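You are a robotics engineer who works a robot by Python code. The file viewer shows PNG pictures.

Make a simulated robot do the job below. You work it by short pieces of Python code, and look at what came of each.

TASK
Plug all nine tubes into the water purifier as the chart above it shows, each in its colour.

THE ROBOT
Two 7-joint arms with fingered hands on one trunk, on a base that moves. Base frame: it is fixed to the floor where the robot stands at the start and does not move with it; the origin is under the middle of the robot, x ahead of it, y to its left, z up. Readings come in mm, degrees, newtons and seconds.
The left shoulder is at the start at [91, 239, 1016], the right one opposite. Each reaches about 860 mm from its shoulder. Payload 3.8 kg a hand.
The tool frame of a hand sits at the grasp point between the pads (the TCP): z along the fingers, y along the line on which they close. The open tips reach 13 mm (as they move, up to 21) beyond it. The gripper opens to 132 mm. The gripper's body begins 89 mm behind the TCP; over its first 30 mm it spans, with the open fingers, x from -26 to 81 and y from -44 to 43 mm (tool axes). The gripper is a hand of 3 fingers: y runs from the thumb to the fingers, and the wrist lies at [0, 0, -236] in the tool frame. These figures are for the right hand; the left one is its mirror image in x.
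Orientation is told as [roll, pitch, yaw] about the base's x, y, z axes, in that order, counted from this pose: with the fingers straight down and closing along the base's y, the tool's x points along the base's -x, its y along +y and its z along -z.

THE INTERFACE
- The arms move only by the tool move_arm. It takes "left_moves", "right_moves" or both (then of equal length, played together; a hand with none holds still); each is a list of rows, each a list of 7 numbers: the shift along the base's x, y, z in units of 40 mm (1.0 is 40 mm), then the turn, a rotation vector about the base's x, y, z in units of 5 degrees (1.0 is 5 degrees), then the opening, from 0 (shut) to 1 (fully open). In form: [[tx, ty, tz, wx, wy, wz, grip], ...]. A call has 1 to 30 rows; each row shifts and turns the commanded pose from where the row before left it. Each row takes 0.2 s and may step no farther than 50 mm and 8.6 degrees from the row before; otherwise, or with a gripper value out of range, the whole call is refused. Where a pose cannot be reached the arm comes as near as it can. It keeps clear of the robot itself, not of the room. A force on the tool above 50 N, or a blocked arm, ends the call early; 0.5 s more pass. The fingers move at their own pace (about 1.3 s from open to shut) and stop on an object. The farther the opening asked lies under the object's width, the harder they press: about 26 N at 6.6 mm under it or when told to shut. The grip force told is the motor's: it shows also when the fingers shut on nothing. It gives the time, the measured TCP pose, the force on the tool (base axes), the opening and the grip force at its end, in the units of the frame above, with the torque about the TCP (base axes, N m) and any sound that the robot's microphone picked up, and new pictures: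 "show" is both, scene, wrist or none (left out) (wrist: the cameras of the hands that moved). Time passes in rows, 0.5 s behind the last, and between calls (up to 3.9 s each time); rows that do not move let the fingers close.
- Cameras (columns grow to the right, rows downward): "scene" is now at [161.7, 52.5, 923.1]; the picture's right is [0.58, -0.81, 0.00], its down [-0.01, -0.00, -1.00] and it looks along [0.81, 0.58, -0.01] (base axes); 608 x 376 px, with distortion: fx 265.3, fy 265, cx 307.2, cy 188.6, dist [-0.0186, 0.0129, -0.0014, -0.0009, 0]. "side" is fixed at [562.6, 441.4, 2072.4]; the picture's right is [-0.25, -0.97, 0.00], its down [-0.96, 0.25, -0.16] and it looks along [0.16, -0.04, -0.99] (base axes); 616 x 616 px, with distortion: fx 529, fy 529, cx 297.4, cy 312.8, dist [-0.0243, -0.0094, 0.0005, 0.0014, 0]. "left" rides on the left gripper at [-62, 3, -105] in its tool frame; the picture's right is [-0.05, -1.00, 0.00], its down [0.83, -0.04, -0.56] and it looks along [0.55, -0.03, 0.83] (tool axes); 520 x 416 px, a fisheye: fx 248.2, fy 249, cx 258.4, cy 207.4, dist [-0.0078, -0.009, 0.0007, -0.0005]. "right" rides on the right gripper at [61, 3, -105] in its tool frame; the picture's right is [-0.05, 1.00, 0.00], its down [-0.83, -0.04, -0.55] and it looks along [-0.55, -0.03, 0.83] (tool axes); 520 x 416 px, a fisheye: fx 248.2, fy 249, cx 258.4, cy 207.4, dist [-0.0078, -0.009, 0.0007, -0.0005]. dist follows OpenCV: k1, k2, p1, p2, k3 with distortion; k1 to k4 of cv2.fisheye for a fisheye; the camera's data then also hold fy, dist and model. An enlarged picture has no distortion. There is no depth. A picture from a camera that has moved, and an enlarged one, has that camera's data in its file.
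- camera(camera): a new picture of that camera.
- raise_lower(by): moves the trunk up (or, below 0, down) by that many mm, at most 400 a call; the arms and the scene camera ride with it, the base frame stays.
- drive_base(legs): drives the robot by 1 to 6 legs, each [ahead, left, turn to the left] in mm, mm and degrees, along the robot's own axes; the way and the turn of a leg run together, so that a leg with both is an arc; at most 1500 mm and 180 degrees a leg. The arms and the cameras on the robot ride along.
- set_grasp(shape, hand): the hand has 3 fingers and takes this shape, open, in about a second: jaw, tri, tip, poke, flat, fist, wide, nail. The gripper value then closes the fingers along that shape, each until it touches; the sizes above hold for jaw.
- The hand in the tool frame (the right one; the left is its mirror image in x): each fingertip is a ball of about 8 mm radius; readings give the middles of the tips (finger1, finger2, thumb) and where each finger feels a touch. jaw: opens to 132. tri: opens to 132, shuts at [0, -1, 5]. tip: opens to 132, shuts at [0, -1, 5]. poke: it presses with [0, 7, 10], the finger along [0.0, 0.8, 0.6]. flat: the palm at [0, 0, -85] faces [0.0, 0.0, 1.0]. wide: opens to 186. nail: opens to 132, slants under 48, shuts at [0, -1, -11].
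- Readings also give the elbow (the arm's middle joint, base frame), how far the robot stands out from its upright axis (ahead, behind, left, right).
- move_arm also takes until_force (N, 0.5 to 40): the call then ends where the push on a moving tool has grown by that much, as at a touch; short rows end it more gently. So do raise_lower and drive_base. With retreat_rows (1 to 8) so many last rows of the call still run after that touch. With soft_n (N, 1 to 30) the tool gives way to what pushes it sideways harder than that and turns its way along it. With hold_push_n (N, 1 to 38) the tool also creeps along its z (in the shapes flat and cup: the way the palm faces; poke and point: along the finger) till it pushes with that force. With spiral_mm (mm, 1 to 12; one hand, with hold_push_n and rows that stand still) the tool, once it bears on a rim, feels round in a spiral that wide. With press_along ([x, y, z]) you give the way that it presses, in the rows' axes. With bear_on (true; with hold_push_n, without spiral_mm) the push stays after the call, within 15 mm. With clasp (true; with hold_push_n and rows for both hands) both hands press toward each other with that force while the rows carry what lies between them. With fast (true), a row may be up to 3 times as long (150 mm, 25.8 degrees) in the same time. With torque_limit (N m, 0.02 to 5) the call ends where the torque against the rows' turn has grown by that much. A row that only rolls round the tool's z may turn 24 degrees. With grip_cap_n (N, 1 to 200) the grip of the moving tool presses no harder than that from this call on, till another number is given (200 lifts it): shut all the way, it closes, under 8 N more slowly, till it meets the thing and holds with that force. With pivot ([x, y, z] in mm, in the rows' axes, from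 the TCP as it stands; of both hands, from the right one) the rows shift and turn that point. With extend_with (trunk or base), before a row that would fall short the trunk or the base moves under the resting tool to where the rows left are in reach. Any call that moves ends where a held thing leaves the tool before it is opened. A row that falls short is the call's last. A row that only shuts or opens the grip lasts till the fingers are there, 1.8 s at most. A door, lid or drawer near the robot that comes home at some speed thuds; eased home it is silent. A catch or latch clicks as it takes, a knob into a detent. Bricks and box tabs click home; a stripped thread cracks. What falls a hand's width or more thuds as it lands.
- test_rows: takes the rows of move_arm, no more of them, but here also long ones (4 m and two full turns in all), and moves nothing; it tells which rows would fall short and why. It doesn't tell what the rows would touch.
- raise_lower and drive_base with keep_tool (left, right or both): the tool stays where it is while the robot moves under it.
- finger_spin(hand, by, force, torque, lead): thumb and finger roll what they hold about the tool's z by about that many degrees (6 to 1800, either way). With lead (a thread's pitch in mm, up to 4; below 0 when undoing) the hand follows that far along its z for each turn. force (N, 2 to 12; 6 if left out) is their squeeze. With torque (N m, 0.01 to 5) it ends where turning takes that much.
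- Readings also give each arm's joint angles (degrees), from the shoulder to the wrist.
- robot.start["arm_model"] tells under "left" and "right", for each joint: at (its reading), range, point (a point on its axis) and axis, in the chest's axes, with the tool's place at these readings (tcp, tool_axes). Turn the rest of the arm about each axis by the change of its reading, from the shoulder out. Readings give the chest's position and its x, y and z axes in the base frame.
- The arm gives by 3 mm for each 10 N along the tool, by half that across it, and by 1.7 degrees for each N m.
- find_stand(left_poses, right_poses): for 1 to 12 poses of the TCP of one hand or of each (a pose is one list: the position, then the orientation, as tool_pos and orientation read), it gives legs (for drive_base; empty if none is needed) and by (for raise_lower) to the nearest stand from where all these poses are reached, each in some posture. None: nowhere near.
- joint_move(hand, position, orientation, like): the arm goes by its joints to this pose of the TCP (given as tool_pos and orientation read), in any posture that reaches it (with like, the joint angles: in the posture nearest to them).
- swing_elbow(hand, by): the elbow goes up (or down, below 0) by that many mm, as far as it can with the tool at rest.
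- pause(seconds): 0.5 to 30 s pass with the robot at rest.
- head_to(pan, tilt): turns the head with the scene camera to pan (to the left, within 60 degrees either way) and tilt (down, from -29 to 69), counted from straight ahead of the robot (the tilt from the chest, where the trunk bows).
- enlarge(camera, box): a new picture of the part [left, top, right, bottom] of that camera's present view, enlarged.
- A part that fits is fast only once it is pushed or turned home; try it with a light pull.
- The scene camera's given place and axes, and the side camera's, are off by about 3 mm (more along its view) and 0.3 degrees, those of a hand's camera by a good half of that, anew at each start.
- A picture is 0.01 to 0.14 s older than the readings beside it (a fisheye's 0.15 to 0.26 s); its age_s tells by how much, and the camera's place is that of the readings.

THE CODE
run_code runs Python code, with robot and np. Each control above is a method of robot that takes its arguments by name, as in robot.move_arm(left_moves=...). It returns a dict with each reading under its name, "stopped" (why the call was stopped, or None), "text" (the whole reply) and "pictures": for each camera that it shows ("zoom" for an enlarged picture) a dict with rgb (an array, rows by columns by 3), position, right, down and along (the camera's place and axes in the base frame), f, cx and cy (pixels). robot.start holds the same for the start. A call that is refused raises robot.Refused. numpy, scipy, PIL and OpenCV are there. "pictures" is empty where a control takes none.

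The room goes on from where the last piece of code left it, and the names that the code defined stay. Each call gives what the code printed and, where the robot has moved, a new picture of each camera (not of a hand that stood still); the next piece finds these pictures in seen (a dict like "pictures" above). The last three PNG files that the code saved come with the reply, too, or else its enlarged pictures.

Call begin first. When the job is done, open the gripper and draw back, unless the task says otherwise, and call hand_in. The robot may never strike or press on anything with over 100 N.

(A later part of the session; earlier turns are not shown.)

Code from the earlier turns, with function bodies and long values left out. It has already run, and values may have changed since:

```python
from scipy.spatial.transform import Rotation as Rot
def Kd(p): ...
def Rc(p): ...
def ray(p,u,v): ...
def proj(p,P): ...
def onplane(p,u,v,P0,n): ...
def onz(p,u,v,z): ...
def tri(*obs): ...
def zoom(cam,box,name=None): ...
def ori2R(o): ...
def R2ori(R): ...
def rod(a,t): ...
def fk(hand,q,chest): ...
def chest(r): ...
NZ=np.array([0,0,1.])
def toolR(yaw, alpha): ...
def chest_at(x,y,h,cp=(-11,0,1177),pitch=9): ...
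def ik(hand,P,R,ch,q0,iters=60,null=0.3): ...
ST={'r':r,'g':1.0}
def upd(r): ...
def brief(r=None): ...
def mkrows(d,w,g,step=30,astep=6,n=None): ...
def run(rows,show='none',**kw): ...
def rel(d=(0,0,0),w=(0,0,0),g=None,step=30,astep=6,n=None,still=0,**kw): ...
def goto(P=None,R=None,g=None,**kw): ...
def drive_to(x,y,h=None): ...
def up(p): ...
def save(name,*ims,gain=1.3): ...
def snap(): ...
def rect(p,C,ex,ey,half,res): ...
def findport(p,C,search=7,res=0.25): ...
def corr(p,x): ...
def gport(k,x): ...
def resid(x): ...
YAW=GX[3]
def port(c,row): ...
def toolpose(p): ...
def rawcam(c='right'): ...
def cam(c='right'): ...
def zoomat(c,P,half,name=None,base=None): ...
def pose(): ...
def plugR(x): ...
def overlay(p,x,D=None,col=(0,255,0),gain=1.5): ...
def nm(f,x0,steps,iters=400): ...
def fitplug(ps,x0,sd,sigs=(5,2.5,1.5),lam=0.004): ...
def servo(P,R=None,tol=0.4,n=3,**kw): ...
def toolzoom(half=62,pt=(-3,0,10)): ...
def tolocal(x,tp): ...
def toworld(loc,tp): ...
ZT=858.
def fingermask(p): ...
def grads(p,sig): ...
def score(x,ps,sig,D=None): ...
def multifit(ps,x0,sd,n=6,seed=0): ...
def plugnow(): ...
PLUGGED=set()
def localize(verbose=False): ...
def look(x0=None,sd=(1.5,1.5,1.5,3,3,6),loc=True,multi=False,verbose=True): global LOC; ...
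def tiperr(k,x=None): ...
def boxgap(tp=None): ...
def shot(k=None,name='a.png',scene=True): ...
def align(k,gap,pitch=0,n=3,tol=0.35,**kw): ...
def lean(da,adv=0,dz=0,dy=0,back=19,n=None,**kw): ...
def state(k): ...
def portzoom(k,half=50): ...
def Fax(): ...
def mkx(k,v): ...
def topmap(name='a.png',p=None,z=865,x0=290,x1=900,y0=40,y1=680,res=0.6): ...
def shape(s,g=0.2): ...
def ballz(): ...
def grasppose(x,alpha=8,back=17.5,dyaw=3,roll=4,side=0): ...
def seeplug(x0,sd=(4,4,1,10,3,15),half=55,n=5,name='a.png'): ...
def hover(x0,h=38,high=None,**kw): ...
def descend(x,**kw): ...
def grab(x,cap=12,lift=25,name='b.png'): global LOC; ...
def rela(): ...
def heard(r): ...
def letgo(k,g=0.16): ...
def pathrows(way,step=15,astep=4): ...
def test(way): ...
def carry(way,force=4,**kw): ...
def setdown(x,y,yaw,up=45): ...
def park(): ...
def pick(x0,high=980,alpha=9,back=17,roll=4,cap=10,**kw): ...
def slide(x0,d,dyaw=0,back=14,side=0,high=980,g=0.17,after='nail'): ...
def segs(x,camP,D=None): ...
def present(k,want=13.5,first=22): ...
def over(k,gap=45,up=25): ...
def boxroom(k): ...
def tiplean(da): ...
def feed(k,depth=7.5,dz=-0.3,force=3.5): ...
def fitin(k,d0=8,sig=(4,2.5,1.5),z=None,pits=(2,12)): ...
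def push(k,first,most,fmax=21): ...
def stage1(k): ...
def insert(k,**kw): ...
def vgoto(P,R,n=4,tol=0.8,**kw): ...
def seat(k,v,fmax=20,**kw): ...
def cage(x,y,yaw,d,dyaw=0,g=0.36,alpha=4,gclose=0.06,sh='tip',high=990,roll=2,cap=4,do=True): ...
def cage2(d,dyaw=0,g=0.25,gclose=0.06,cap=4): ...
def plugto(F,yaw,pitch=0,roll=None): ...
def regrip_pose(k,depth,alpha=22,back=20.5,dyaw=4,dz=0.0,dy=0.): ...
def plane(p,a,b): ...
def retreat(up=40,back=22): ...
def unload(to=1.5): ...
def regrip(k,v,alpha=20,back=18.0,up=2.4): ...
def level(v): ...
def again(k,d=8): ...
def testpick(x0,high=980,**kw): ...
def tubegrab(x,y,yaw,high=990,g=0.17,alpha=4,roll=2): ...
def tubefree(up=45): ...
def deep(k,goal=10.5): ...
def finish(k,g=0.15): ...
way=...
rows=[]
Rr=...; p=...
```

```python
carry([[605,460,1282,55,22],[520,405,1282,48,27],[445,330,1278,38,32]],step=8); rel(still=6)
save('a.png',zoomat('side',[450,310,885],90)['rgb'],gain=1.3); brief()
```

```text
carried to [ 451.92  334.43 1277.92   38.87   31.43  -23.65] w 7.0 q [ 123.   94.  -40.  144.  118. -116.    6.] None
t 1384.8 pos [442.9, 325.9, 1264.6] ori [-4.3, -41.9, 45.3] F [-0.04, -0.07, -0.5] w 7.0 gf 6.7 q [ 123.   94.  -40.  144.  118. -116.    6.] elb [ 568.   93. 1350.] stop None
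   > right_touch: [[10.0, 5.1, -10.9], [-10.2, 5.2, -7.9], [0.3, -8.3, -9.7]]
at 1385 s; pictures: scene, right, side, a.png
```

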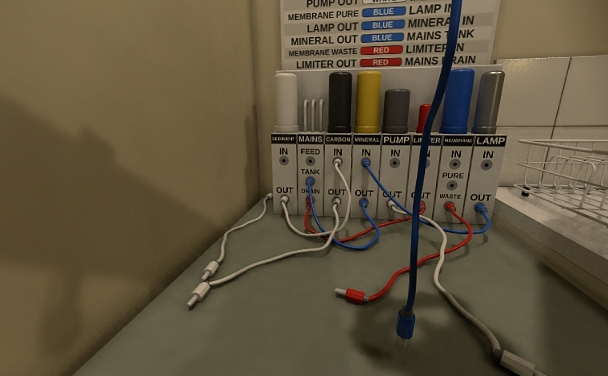

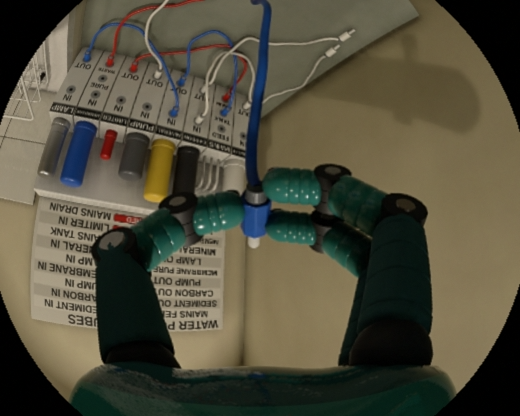

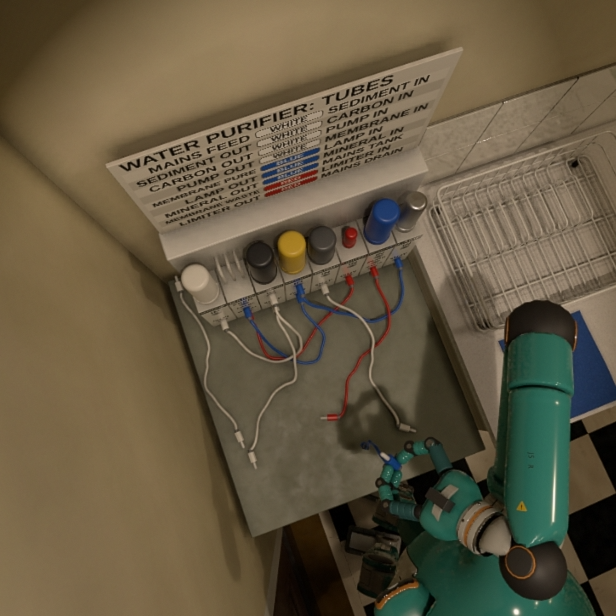

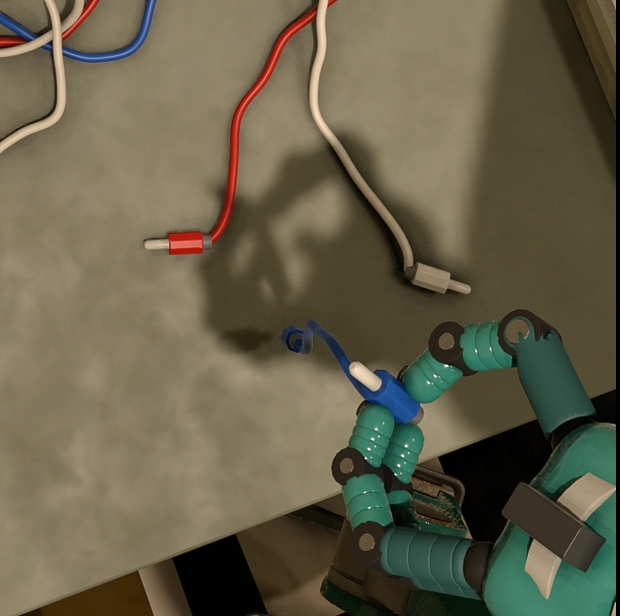

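```python
k=(6,1)
carry([[470,328,1255,36,30],[535,308,1218,30,22],[625,278,1170,20,12],[705,235,1090,10,4],[750,195,1015,YAW,0],over(k,gap=45,up=20)],step=10)
present(k,want=11)
```

```text
carried to [ 475.06  321.36 1256.78   34.74   27.86  -21.42] w 7.0 q [ 103.   98.  -23.  144.  117. -115.    4.] None
tip [-23.57  -0.57   3.68] yaw,pitch [5.48 1.36] box 31.1 F [0.2, 0.5, -0.1]
tip [-3.77  1.37 -0.5 ] yaw,pitch [5.61 1.19] box 10.3 F [0.2, -0.2, -0.2]
tip [-4.22  0.3  -0.15] yaw,pitch [5.77 0.82] box 10.7 F [0.6, 0.3, 0.4]
rel 10.7 [-18.33  -2.15  -1.05] 7.1 score 0.62
at 1398 s; pictures: scene, right, side, a.png
```

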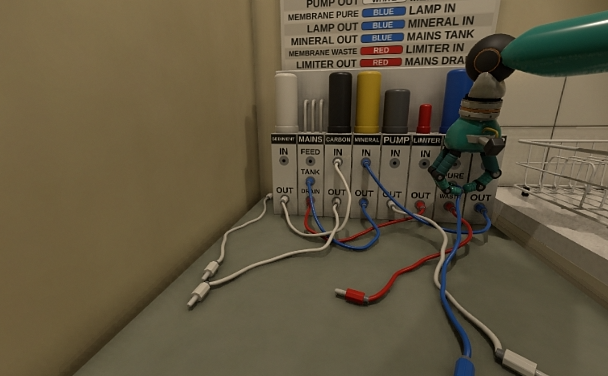

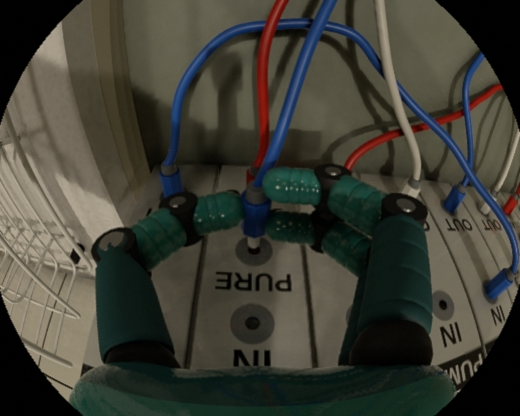

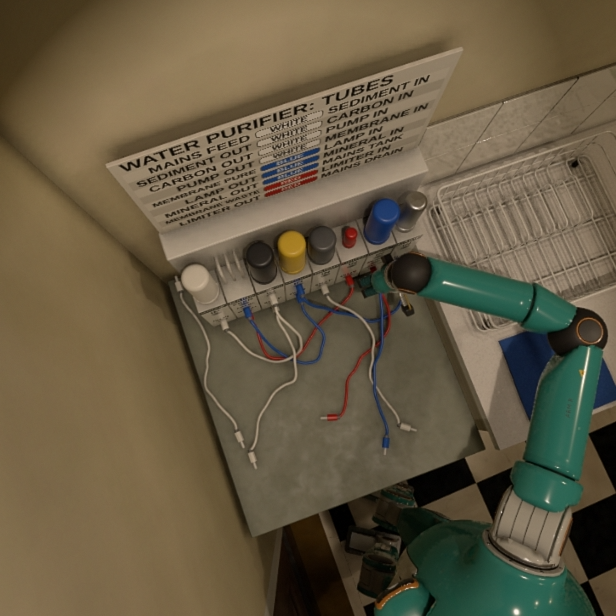

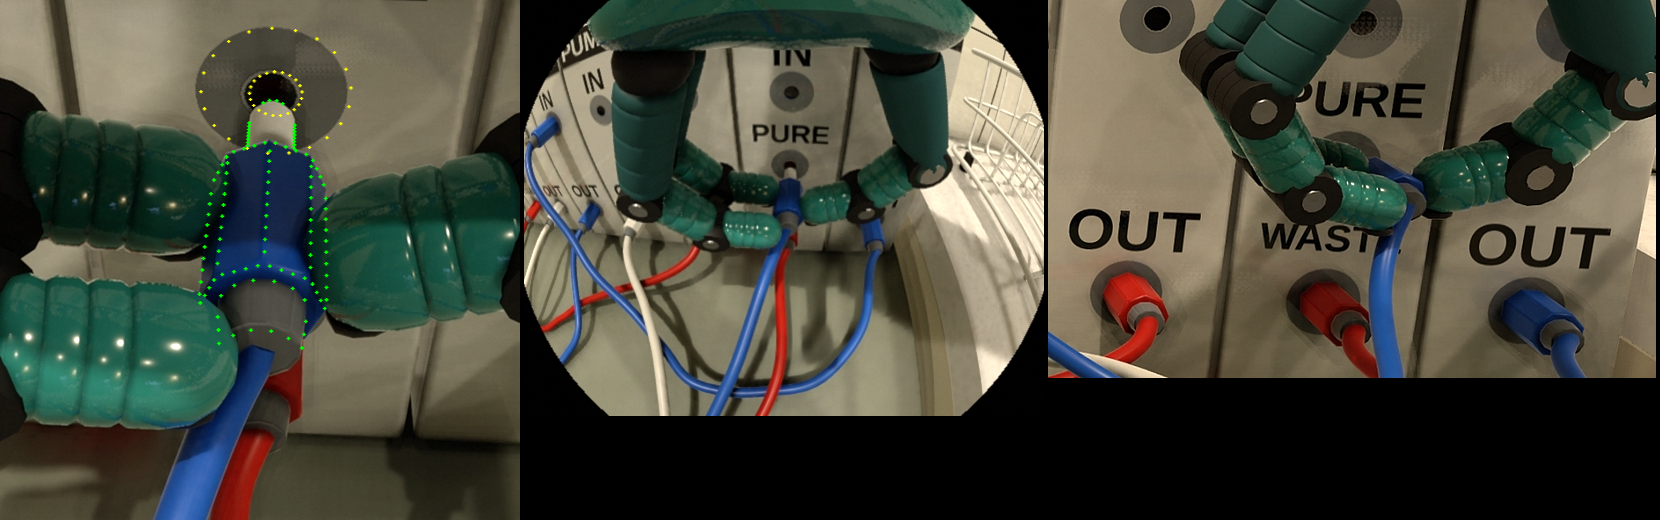

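```python
_present=present
def present(k,**kw):
    e=np.array(plugnow()[:3])-np.array(over(k)[:3])
    if np.linalg.norm(e)>25: print('NOT THERE',e); return False
    _present(k,**kw); return True
brief(); d=deep(k)
```

```text
t 1397.7 pos [776.5, 195.9, 938.6] ori [-1.0, -11.5, 11.1] F [0.6, 0.3, 0.4] w 7.1 gf 7.0 q [-23.  87.  29.  98.  80. -82. -40.] elb [ 555.  -53. 1177.] stop None
   > right_touch: [[10.0, 4.8, -9.7], [-9.8, 4.7, -8.1], [0.7, -8.0, -8.8]]
STOPPED stopped in row 14 (right hand): the force on the tool changed by as much as was asked; the commanded pose now lies on the row's line, as far along as the tool got
tip [7.47 0.35 0.06] yaw,pitch [7.3  1.61] box -2.2 rel a 10.0 loc [-17.29  -1.04  -1.64] F [-0.07  0.31  0.4 ] w 6.1 gf 10.4 []
STOPPED stopped in row 5 (right hand): the force on the tool changed by as much as was asked; the commanded pose now lies on the row's line, as far along as the tool got
tip [ 9.68  0.33 -0.22] yaw,pitch [7.55 2.02] box -3.8 rel a 9.5 loc [-17.84  -1.11  -1.11] F [0.79 1.93 0.1 ] w 6.0 gf 9.9 []
tip [ 9.93  0.34 -0.44] yaw,pitch [8.24 1.47] box -4.0 rel a 10.0 loc [-17.96  -0.91  -1.04] F [-2.45  2.31 -0.42] w 6.1 gf 9.7 []
[[10.1, 5.7, -10.2], [-12.2, 5.8, -6.1], [0.5, -7.6, -9.8]]
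at 1405 s; pictures: scene, right, side, a.png
```

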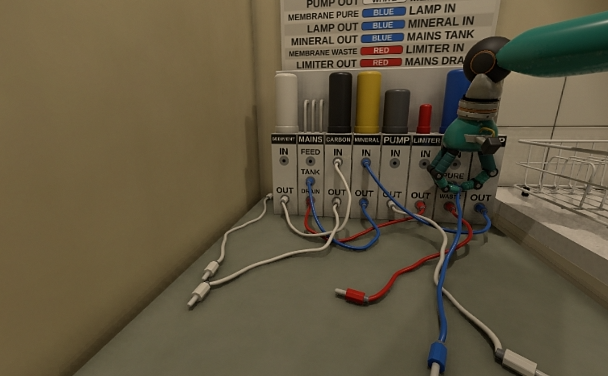

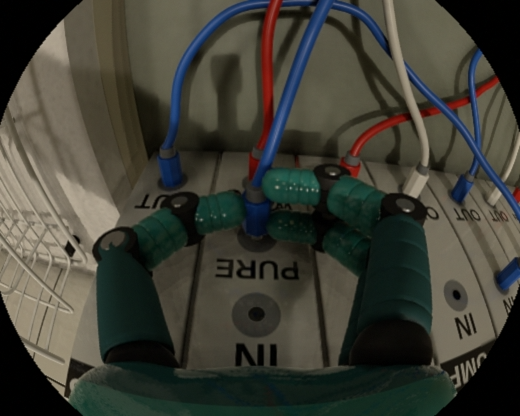

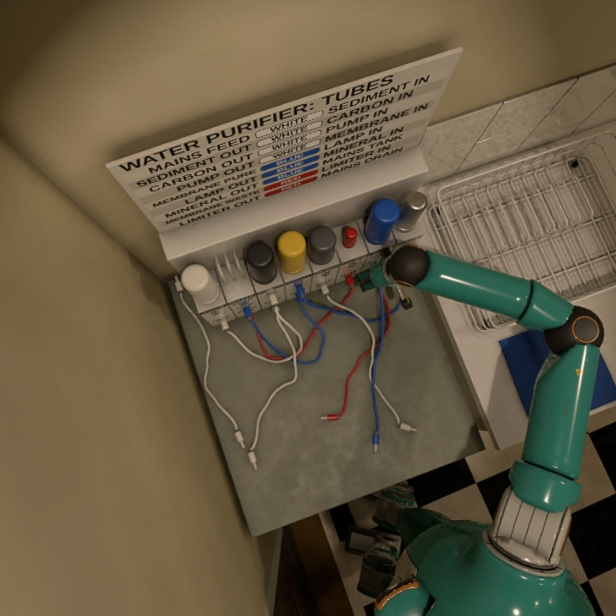

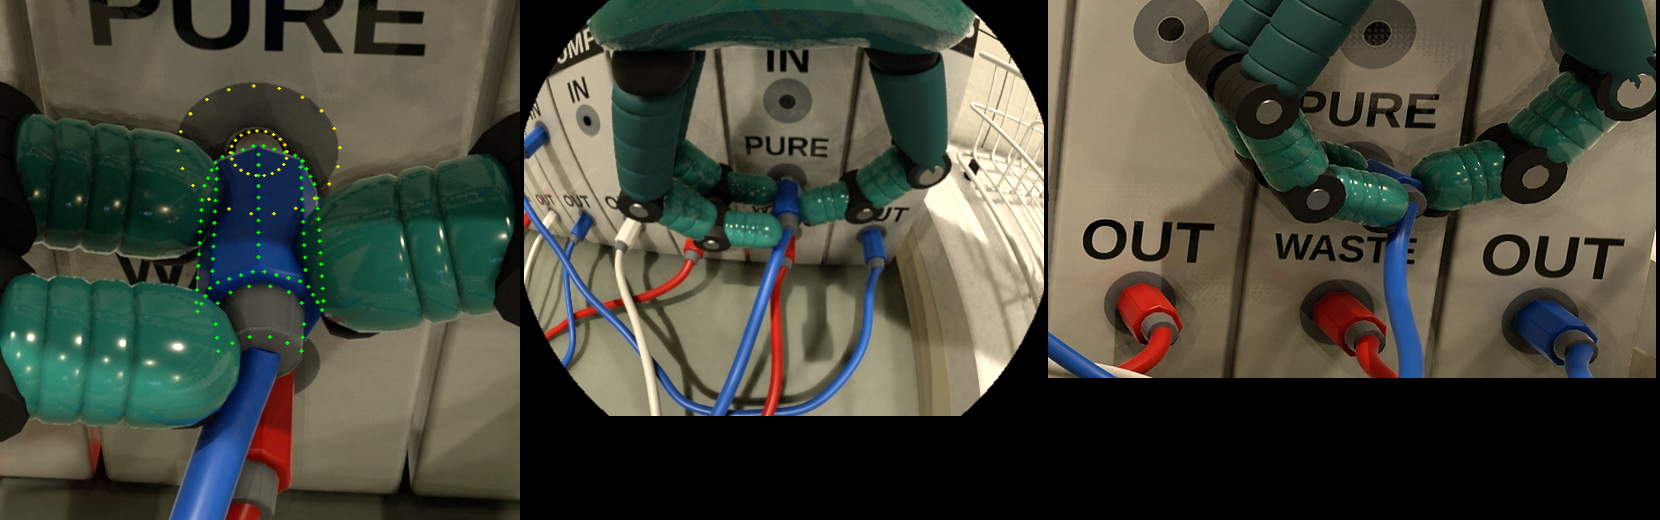

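```python
ok=finish(k); brief()
```

```text
free in port [ 8.38  8.09  3.42 20.11 -0.2  -0.05] 0.64
regrip err [-0.72 -0.52  0.28]
w 7.6 [[9.5, 1.8, -11.7], None, [0.0, -9.8, -11.0]]
gripped [ 9.4   8.68 -2.36 22.79  0.1  -0.11] 0.56
level [-0.12  1.21 -0.5 ] [-1.76 -1.17  1.09]
8.4 [-9.98 -0.84  1.26] []
9.9 [-10.13  -1.26   0.72] []
11.4 [-9.31 -0.87  0.69] []
12.9 [-8.91 -0.99  0.3 ] ['heard: snap']
home [-12.12  -0.65   0.18] []
pull [ 2.67 -1.09  1.13] []
pull [ 4.99 -1.17  1.08] []
final [16.68  5.63 -1.11 21.61  0.22  0.03] 0.66
True
t 1421.9 pos [799.4, 199.2, 933.5] ori [-0.3, -19.6, 9.7] F [1.22, 0.13, 0.45] w 21.7 gf 0.0 q [-24.  85.  29. 100.  72. -76. -37.] elb [ 550.  -58. 1162.] stop None
at 1422 s; pictures: scene, right, side, a.png, b.png
```

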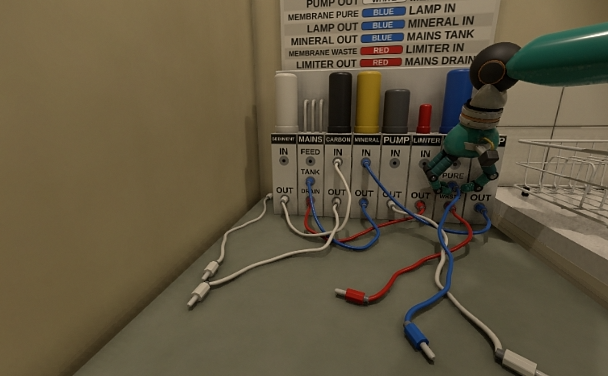

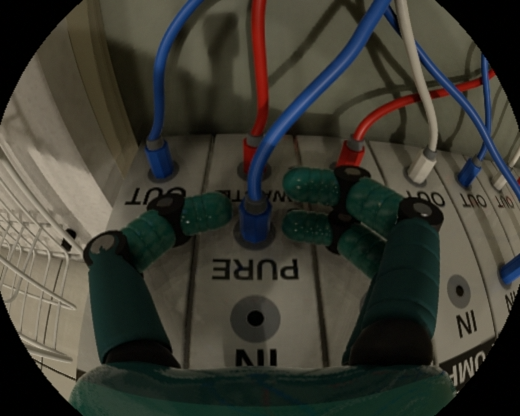

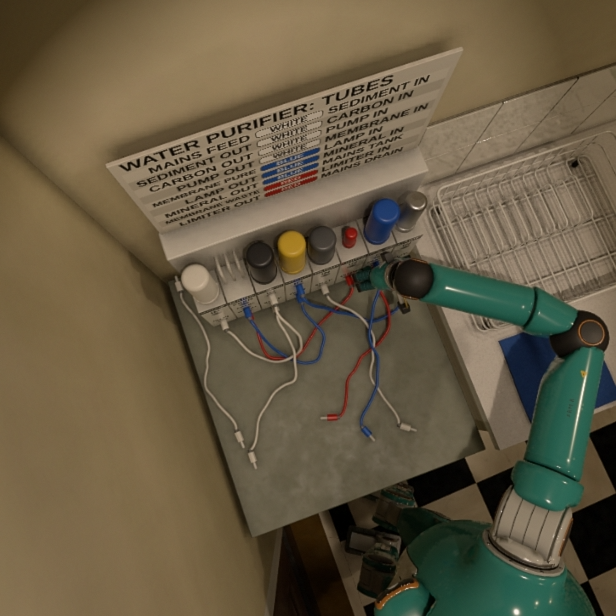

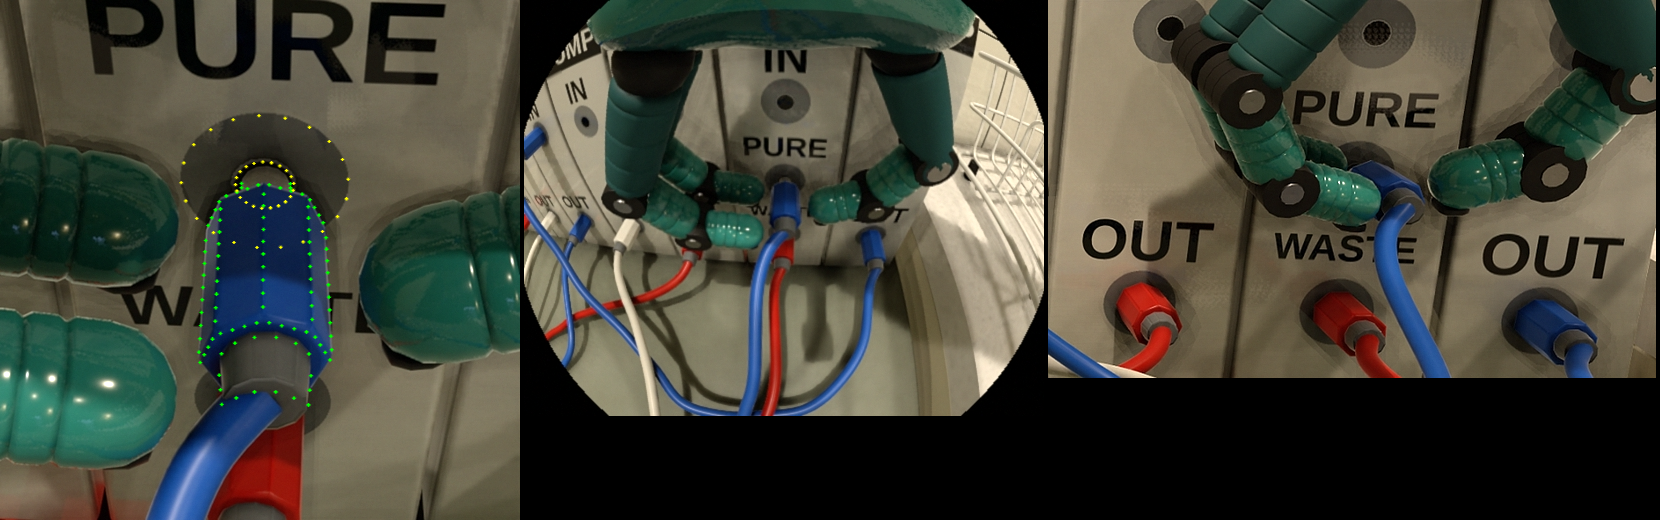

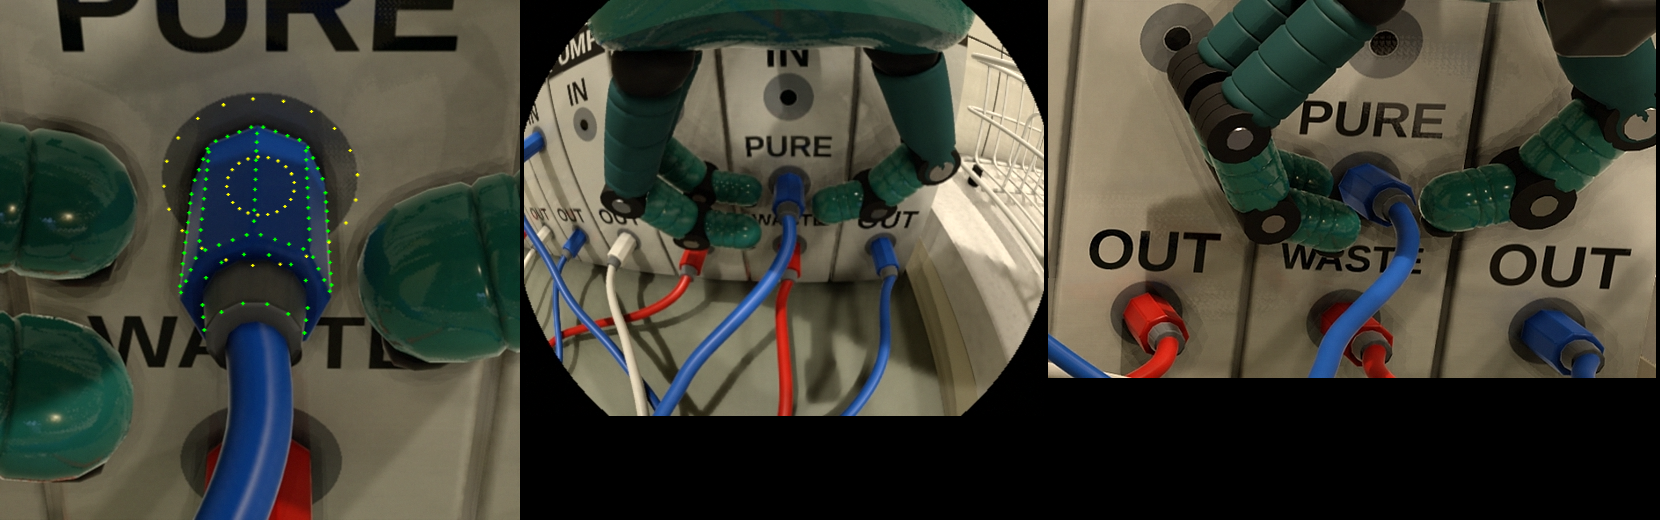

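```python
retreat(); park(); brief(); topmap('c.png'); print(PLUGGED)
```

```text
t 1426.7 pos [619.0, 170.2, 1079.7] ori [0.0, 0.2, -10.1] F [-0.3, -0.1, 0.3] w 21.7 gf 0.1 q [ -44.   84.   73.  118.  104. -110.   -4.] elb [ 524.  -89. 1212.] stop None
{(6, 0), (4, 0), (0, 0), (6, 1), (1, 1), (7, 0), (2, 0), (3, 0), (5, 0), (2, 2), (1, 0), (3, 2)}
at 1427 s; pictures: scene, right, side, c.png
```

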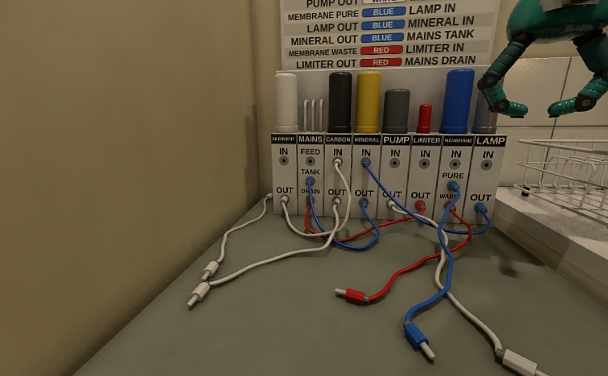

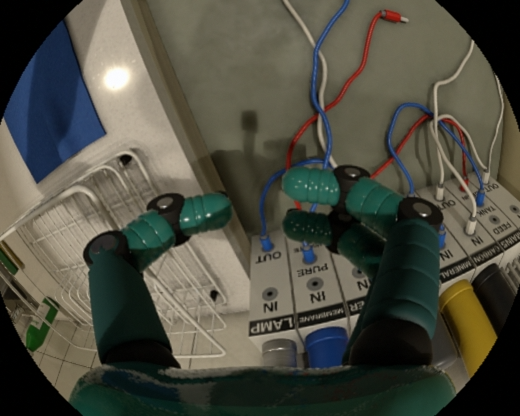

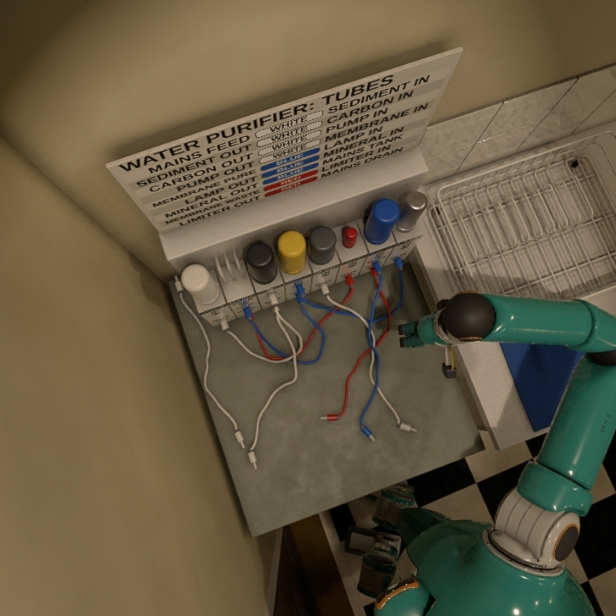

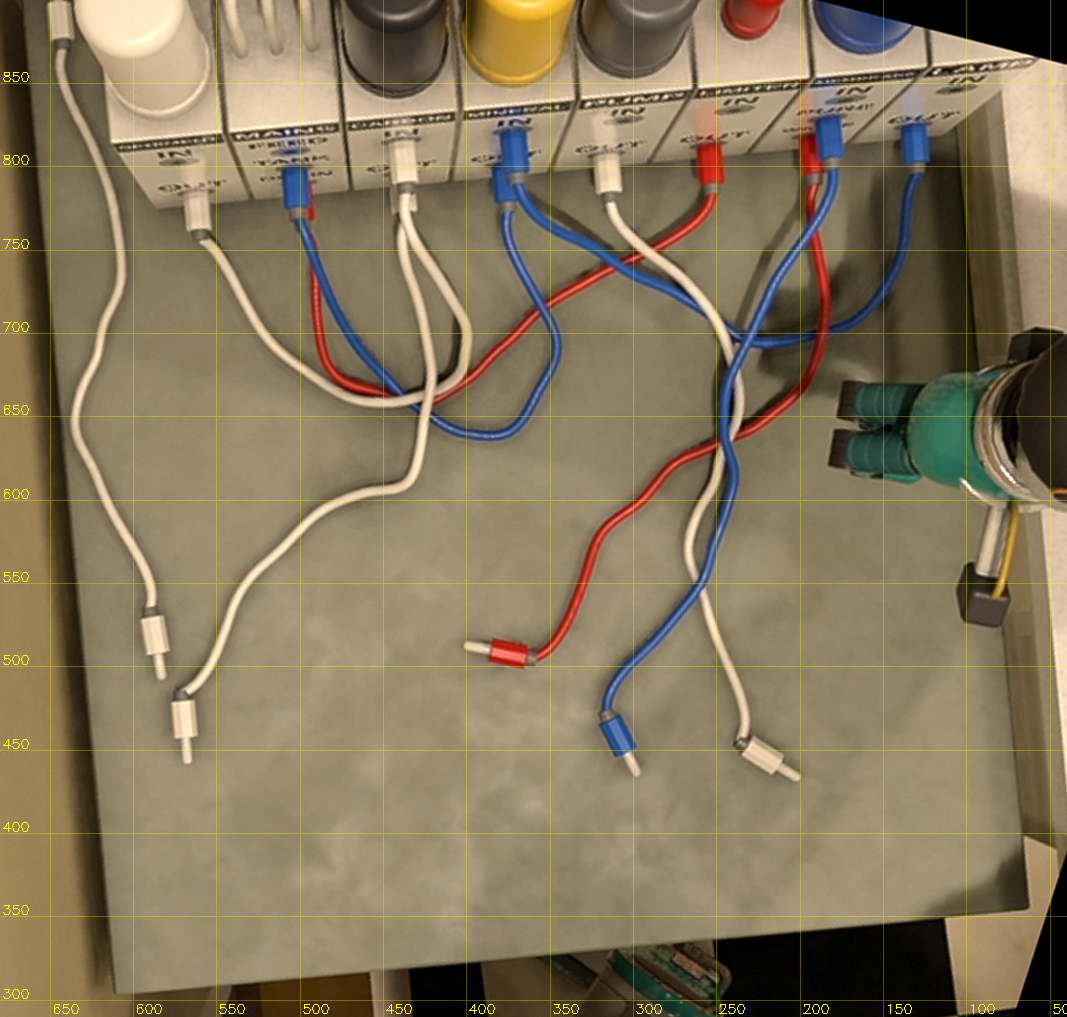

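```python
r=robot.swing_elbow(hand='right',by=135); upd(r); brief()
def testyaw(x0,**kw):
    P,R=grasppose(np.array(x0,float),**kw); p,Rr=pose(); y0=-10; y1=x0[3]; rows=[]
    n=3
    for i in range(1,n+1):
        Ri=toolR(y0+(y1-y0)*i/n,kw.get('alpha',10)) if i<n else R
        Pi=p+(np.array([P[0]+30,P[1]+30,980])-p)/(n-i+1)
        rows.append(list((Pi-p)/40)+list(np.degrees(Rot.from_matrix(Ri@Rr.T).as_rotvec())/5)+[0.19]); p,Rr=Pi,Ri
    rows.append(list((P+NZ*40-p)/40)+[0,0,0,0.19]); rows.append([0,0,-1,0,0,0,0.19])
    print(x0[3],robot.test_rows(right_moves=rows)['text'][:300])
for yw in (-152,-140,170,208): testyaw([451,305,865,yw,0,0],alpha=10,back=18,roll=4)
```

```text
t 1428.0 pos [619.2, 170.3, 1079.3] ori [0.1, 0.2, -9.9] F [-0.1, -0.2, -0.2] w 21.7 gf 0.1 q [ -64.   86.   86.  118.  107. -100.   -7.] elb [ 508. -102. 1256.] stop None
   > right hand out of reach, approached as far as the arm can: row 1
-152 every row is in reach
right fingertips at the last pose, as now bent (base frame): [[487.0, 303.0, 868.0], [466.0, 292.0, 873.0], [457.0, 331.0, 869.0]]
-140 every row is in reach
right fingertips at the last pose, as now bent (base frame): [[486.0, 311.0, 868.0], [469.0, 295.0, 873.0], [451.0, 331.0, 869.0]]
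170 every row is in reach
right fingertips at the last pose, as now bent (base frame): [[478.0, 282.0, 868.0], [455.0, 285.0, 873.0], [471.0, 322.0, 869.0]]
208 right hand would fall short: row 3, 4, 5 (row 3: joint 1, 7 at its end (1 is at the shoulder); short by 30.0 mm and 30.0 degrees; another posture of the arm reaches the last pose; with extend_with the robot looks for a place from which the rows are in reach)
right fingertips at the last pose, as now
at 1428 s; pictures: scene, side
```

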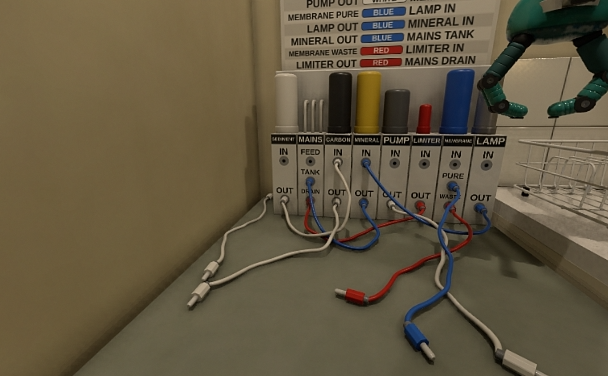

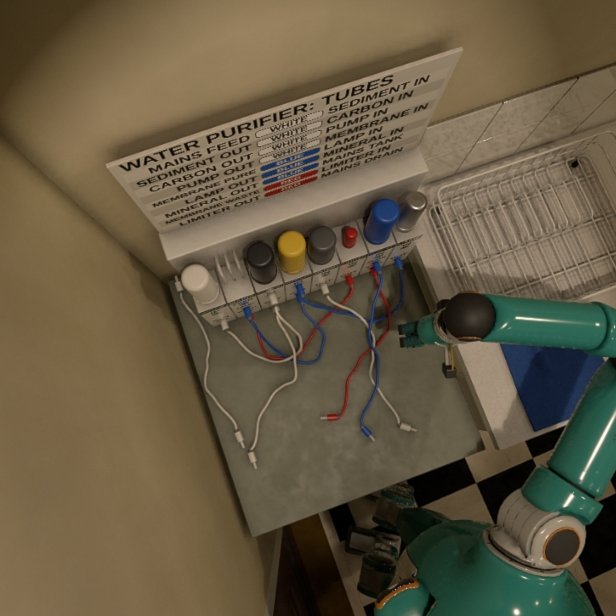

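```python
goto([560,300,1060],toolR(-10,5)); brief()
r0=ST['r']
r=robot.joint_move(hand='right',position=[560,300,1060],orientation=list(r0['right_orientation']),like=[70,110,-60,130,100,-90,10]); upd(r); brief()
```

```text
t 1429.4 pos [559.4, 300.7, 1060.2] ori [0.0, -5.1, -10.0] F [0.2, -0.6, 0.7] w 21.7 gf 0.1 q [-48. 108.  70. 125. 106. -91.  20.] elb [ 563.    5. 1287.] stop None
t 1434.3 pos [559.9, 300.2, 1060.1] ori [0.1, -5.3, -10.1] F [0.1, -0.1, -0.8] w 21.7 gf 0.1 q [-68. 108.  88. 124. 105. -91.  20.] elb [ 562.    4. 1288.] stop None
at 1434 s; pictures: scene, right, side
```

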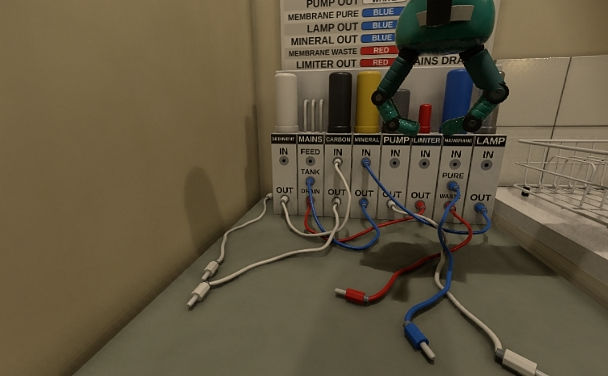

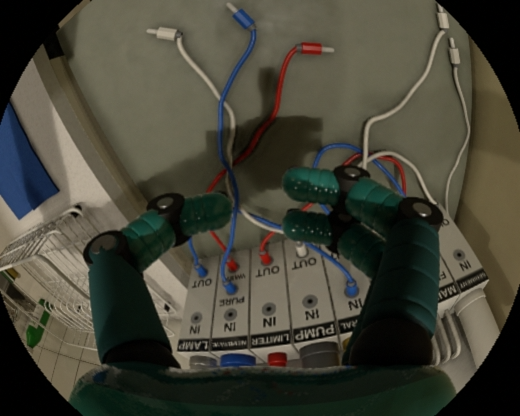

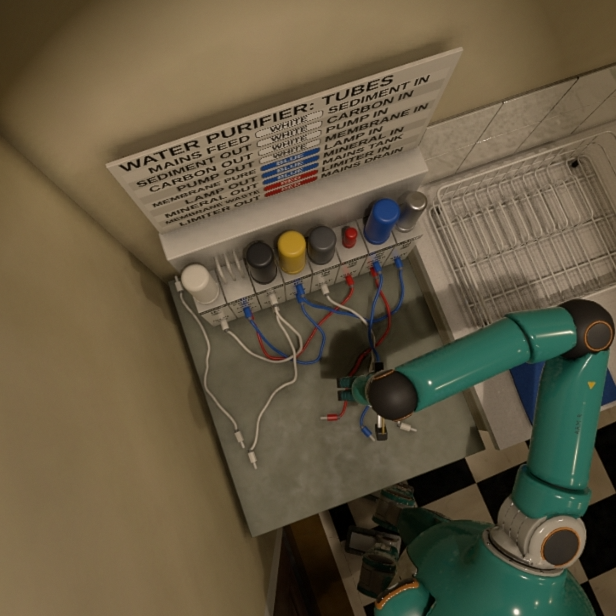

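```python
try:
    r=robot.joint_move(hand='right',position=[570,400,1020],orientation=[0,-8,5],like=[70,90,-56,120,90,-88,5]); upd(r); brief()
except robot.Refused as e: print('refused',e)
```

```text
t 1439.4 pos [569.5, 399.9, 1019.1] ori [0.2, -7.9, 5.0] F [-0.3, 0.5, 0.3] w 21.7 gf 0.1 q [ 72.  91. -52. 122.  94. -93.  14.] elb [ 611.  106. 1240.] stop None
at 1439 s; pictures: scene, right, side
```

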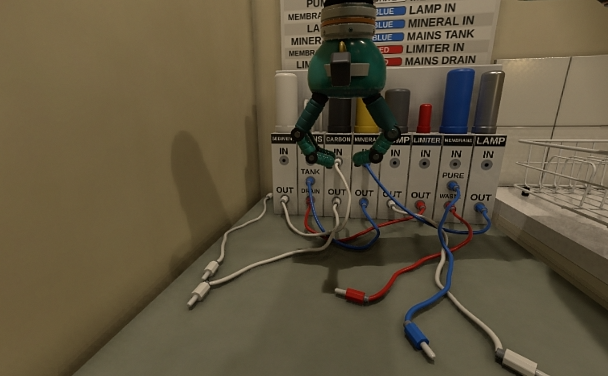

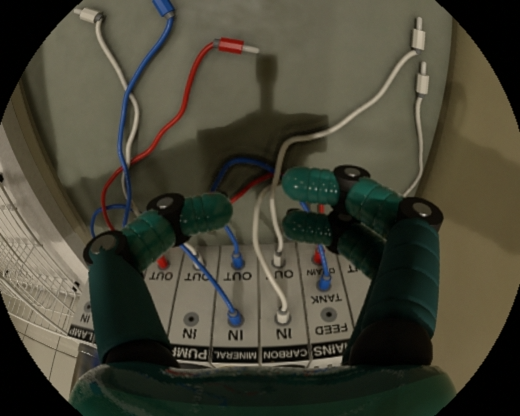

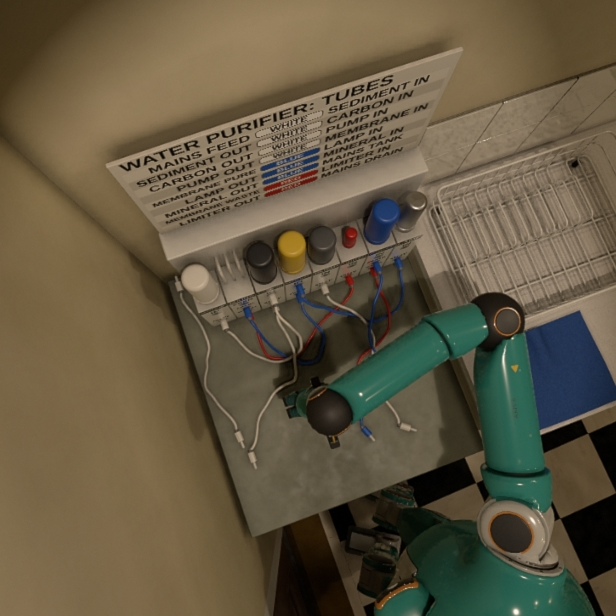

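```python
for yw in (-152,-142,170): testyaw([451,305,865,yw,0,0],alpha=10,back=18,roll=4)
```

```text
-152 right hand would fall short: row 5 (row 5: joint 3, 7 at its end (1 is at the shoulder); short by 11.0 mm and 1.0 degrees; another posture of the arm reaches the last pose; with extend_with the robot looks for a place from which the rows are in reach)
right fingertips at the last pose, as now bent (
-142 every row is in reach
right fingertips at the last pose, as now bent (base frame): [[487.0, 310.0, 869.0], [469.0, 294.0, 873.0], [453.0, 332.0, 869.0]]
170 every row is in reach
right fingertips at the last pose, as now bent (base frame): [[479.0, 282.0, 869.0], [455.0, 285.0, 873.0], [472.0, 322.0, 869.0]]
at 1439 s; pictures: scene, side
```

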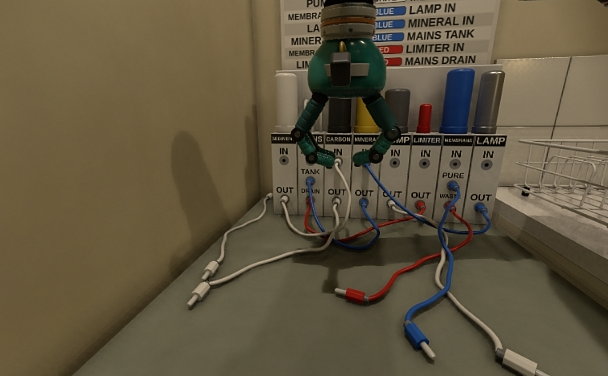

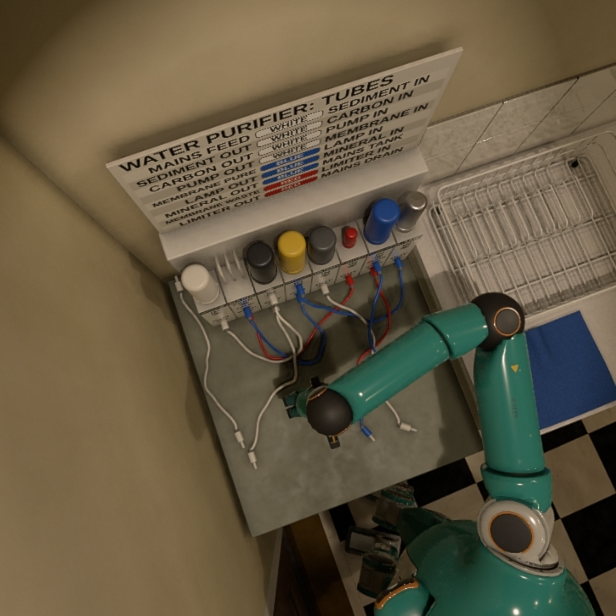

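```python
rel(g=0.19); goto([520,350,980],toolR(-80,8)); brief()
x=hover([451,305,865,-152,0,0],high=950,alpha=10,back=18,roll=4,dyaw=11); brief()
```

```text
t 1443.3 pos [519.7, 350.4, 980.1] ori [-0.6, -7.9, -79.9] F [-0.5, -1.0, -0.2] w 24.5 gf 0.1 q [ 69.  92. -56. 128. 100. -93. 103.] elb [ 606.   99. 1234.] stop None
seen [ 453.94  302.76  864.39 -152.31    0.06   -7.01] [np.float64(0.66), np.float64(0.66), np.float64(0.66), np.float64(0.66), np.float64(0.65)]
t 1447.4 pos [465.3, 312.5, 896.3] ori [3.5, -10.8, -141.9] F [0.5, 0.5, 0.9] w 24.5 gf 0.0 q [ 58.  91. -62. 135.  94. -80. 170.] elb [ 608.   86. 1208.] stop None
at 1447 s; pictures: scene, right, side, a.png
```

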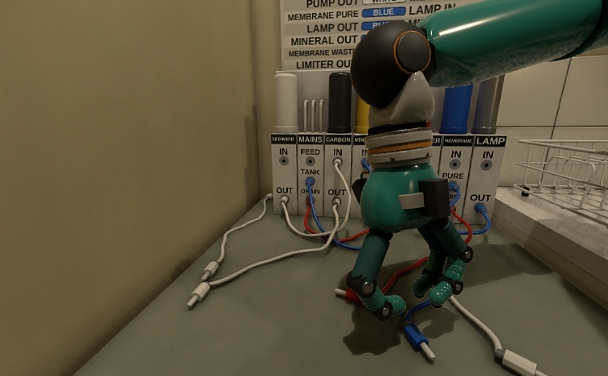

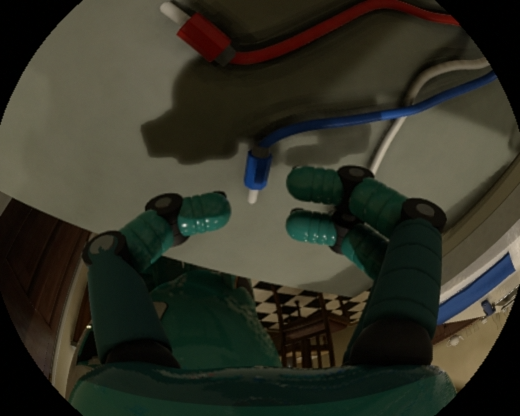

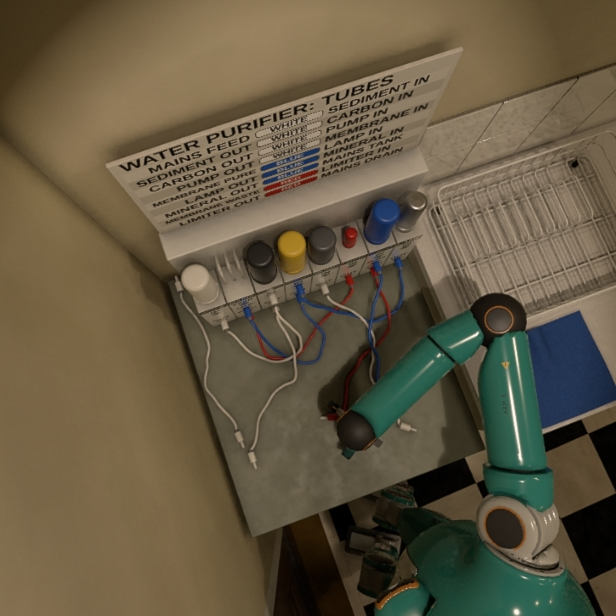

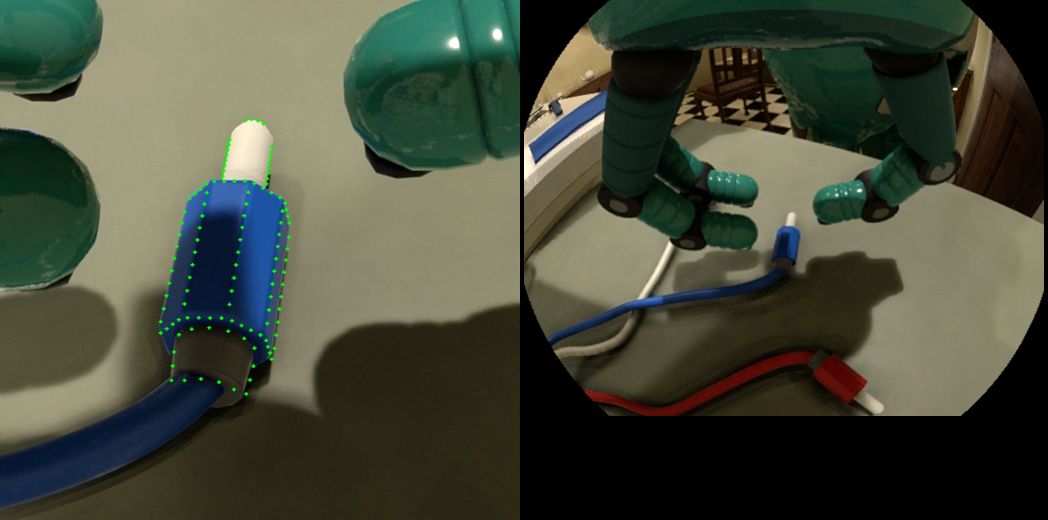

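```python
def turnplug(x,dyaw,rev=True,back=3,shift=(0,0),high=None):
    x=np.array(x,float); yaw=x[3]+(180 if rev else 0); yaw=(yaw+150)%360-150
    ax=np.array([np.cos(np.radians(x[3])),np.sin(np.radians(x[3])),0]); C=x[:3]-ax*back; piv=x[:3]-ax*29
    R=toolR(yaw,2); P=np.array([C[0],C[1],ZT+10.5])-R[:,2]*ballz()
    if high: goto([P[0],P[1],high],R)
    shape('nail',0.19); goto(P+NZ*35,R,step=15,until_force=4); servo(P+NZ*16,R,n=2,tol=0.8); z=toolzoom(80)
    r=rel([0,0,-22],n=14,until_force=2.5); print(pose()[0]-P,r.get('right_touch'))
    rel([0,0,1.5],g=0.115,grip_cap_n=4,n=1,still=1)
    p,_=pose(); rows=[]; n=int(abs(dyaw)/3)+2; q=p.copy()
    for i in range(1,n+1):
        Rz=Rot.from_euler('z',dyaw*i/n,degrees=True).as_matrix(); qi=piv+Rz@(p-piv)+np.r_[shift,0]*i/n; rows+=mkrows(qi-q,[0,0,dyaw/n],ST['g'],n=1); q=qi
    r=run(rows,until_force=5); z2=toolzoom(80); save('b.png',z['rgb'][::-1,::-1],z2['rgb'][::-1,::-1],gain=1.5)
    rel(g=0.19,still=1); rel([0,0,45],step=15)
    y=x.copy(); y[:3]=piv+Rot.from_euler('z',dyaw,degrees=True).as_matrix()@(x[:3]-piv)+np.r_[shift,0]; y[3]+=dyaw; y[4:]=0; return y
xb=ST['x'].copy()
goto([500,330,960],toolR(-60,5))
y=turnplug(xb,-62,high=950); print(y)
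y=seeplug(y,sd=(6,6,1,12,3,20),n=6); brief()
```

```text
[12.14  6.41 39.74] None
[ 455.67  332.58  864.39 -214.31    0.      0.  ]
seen [ 462.72  331.71  864.42 -213.26    0.54    8.49] [np.float64(0.17), np.float64(0.17), np.float64(0.16), np.float64(0.15), np.float64(0.15), np.float64(0.09)]
t 1466.5 pos [469.5, 321.0, 945.4] ori [-0.8, -1.7, -50.9] F [0.0, -0.8, 0.4] w 23.7 gf 0.0 q [  31.   82.  -17.  141.   90. -100.   84.] elb [ 604.   66. 1138.] stop None
at 1466 s; pictures: scene, right, side, b.png, a.png
```

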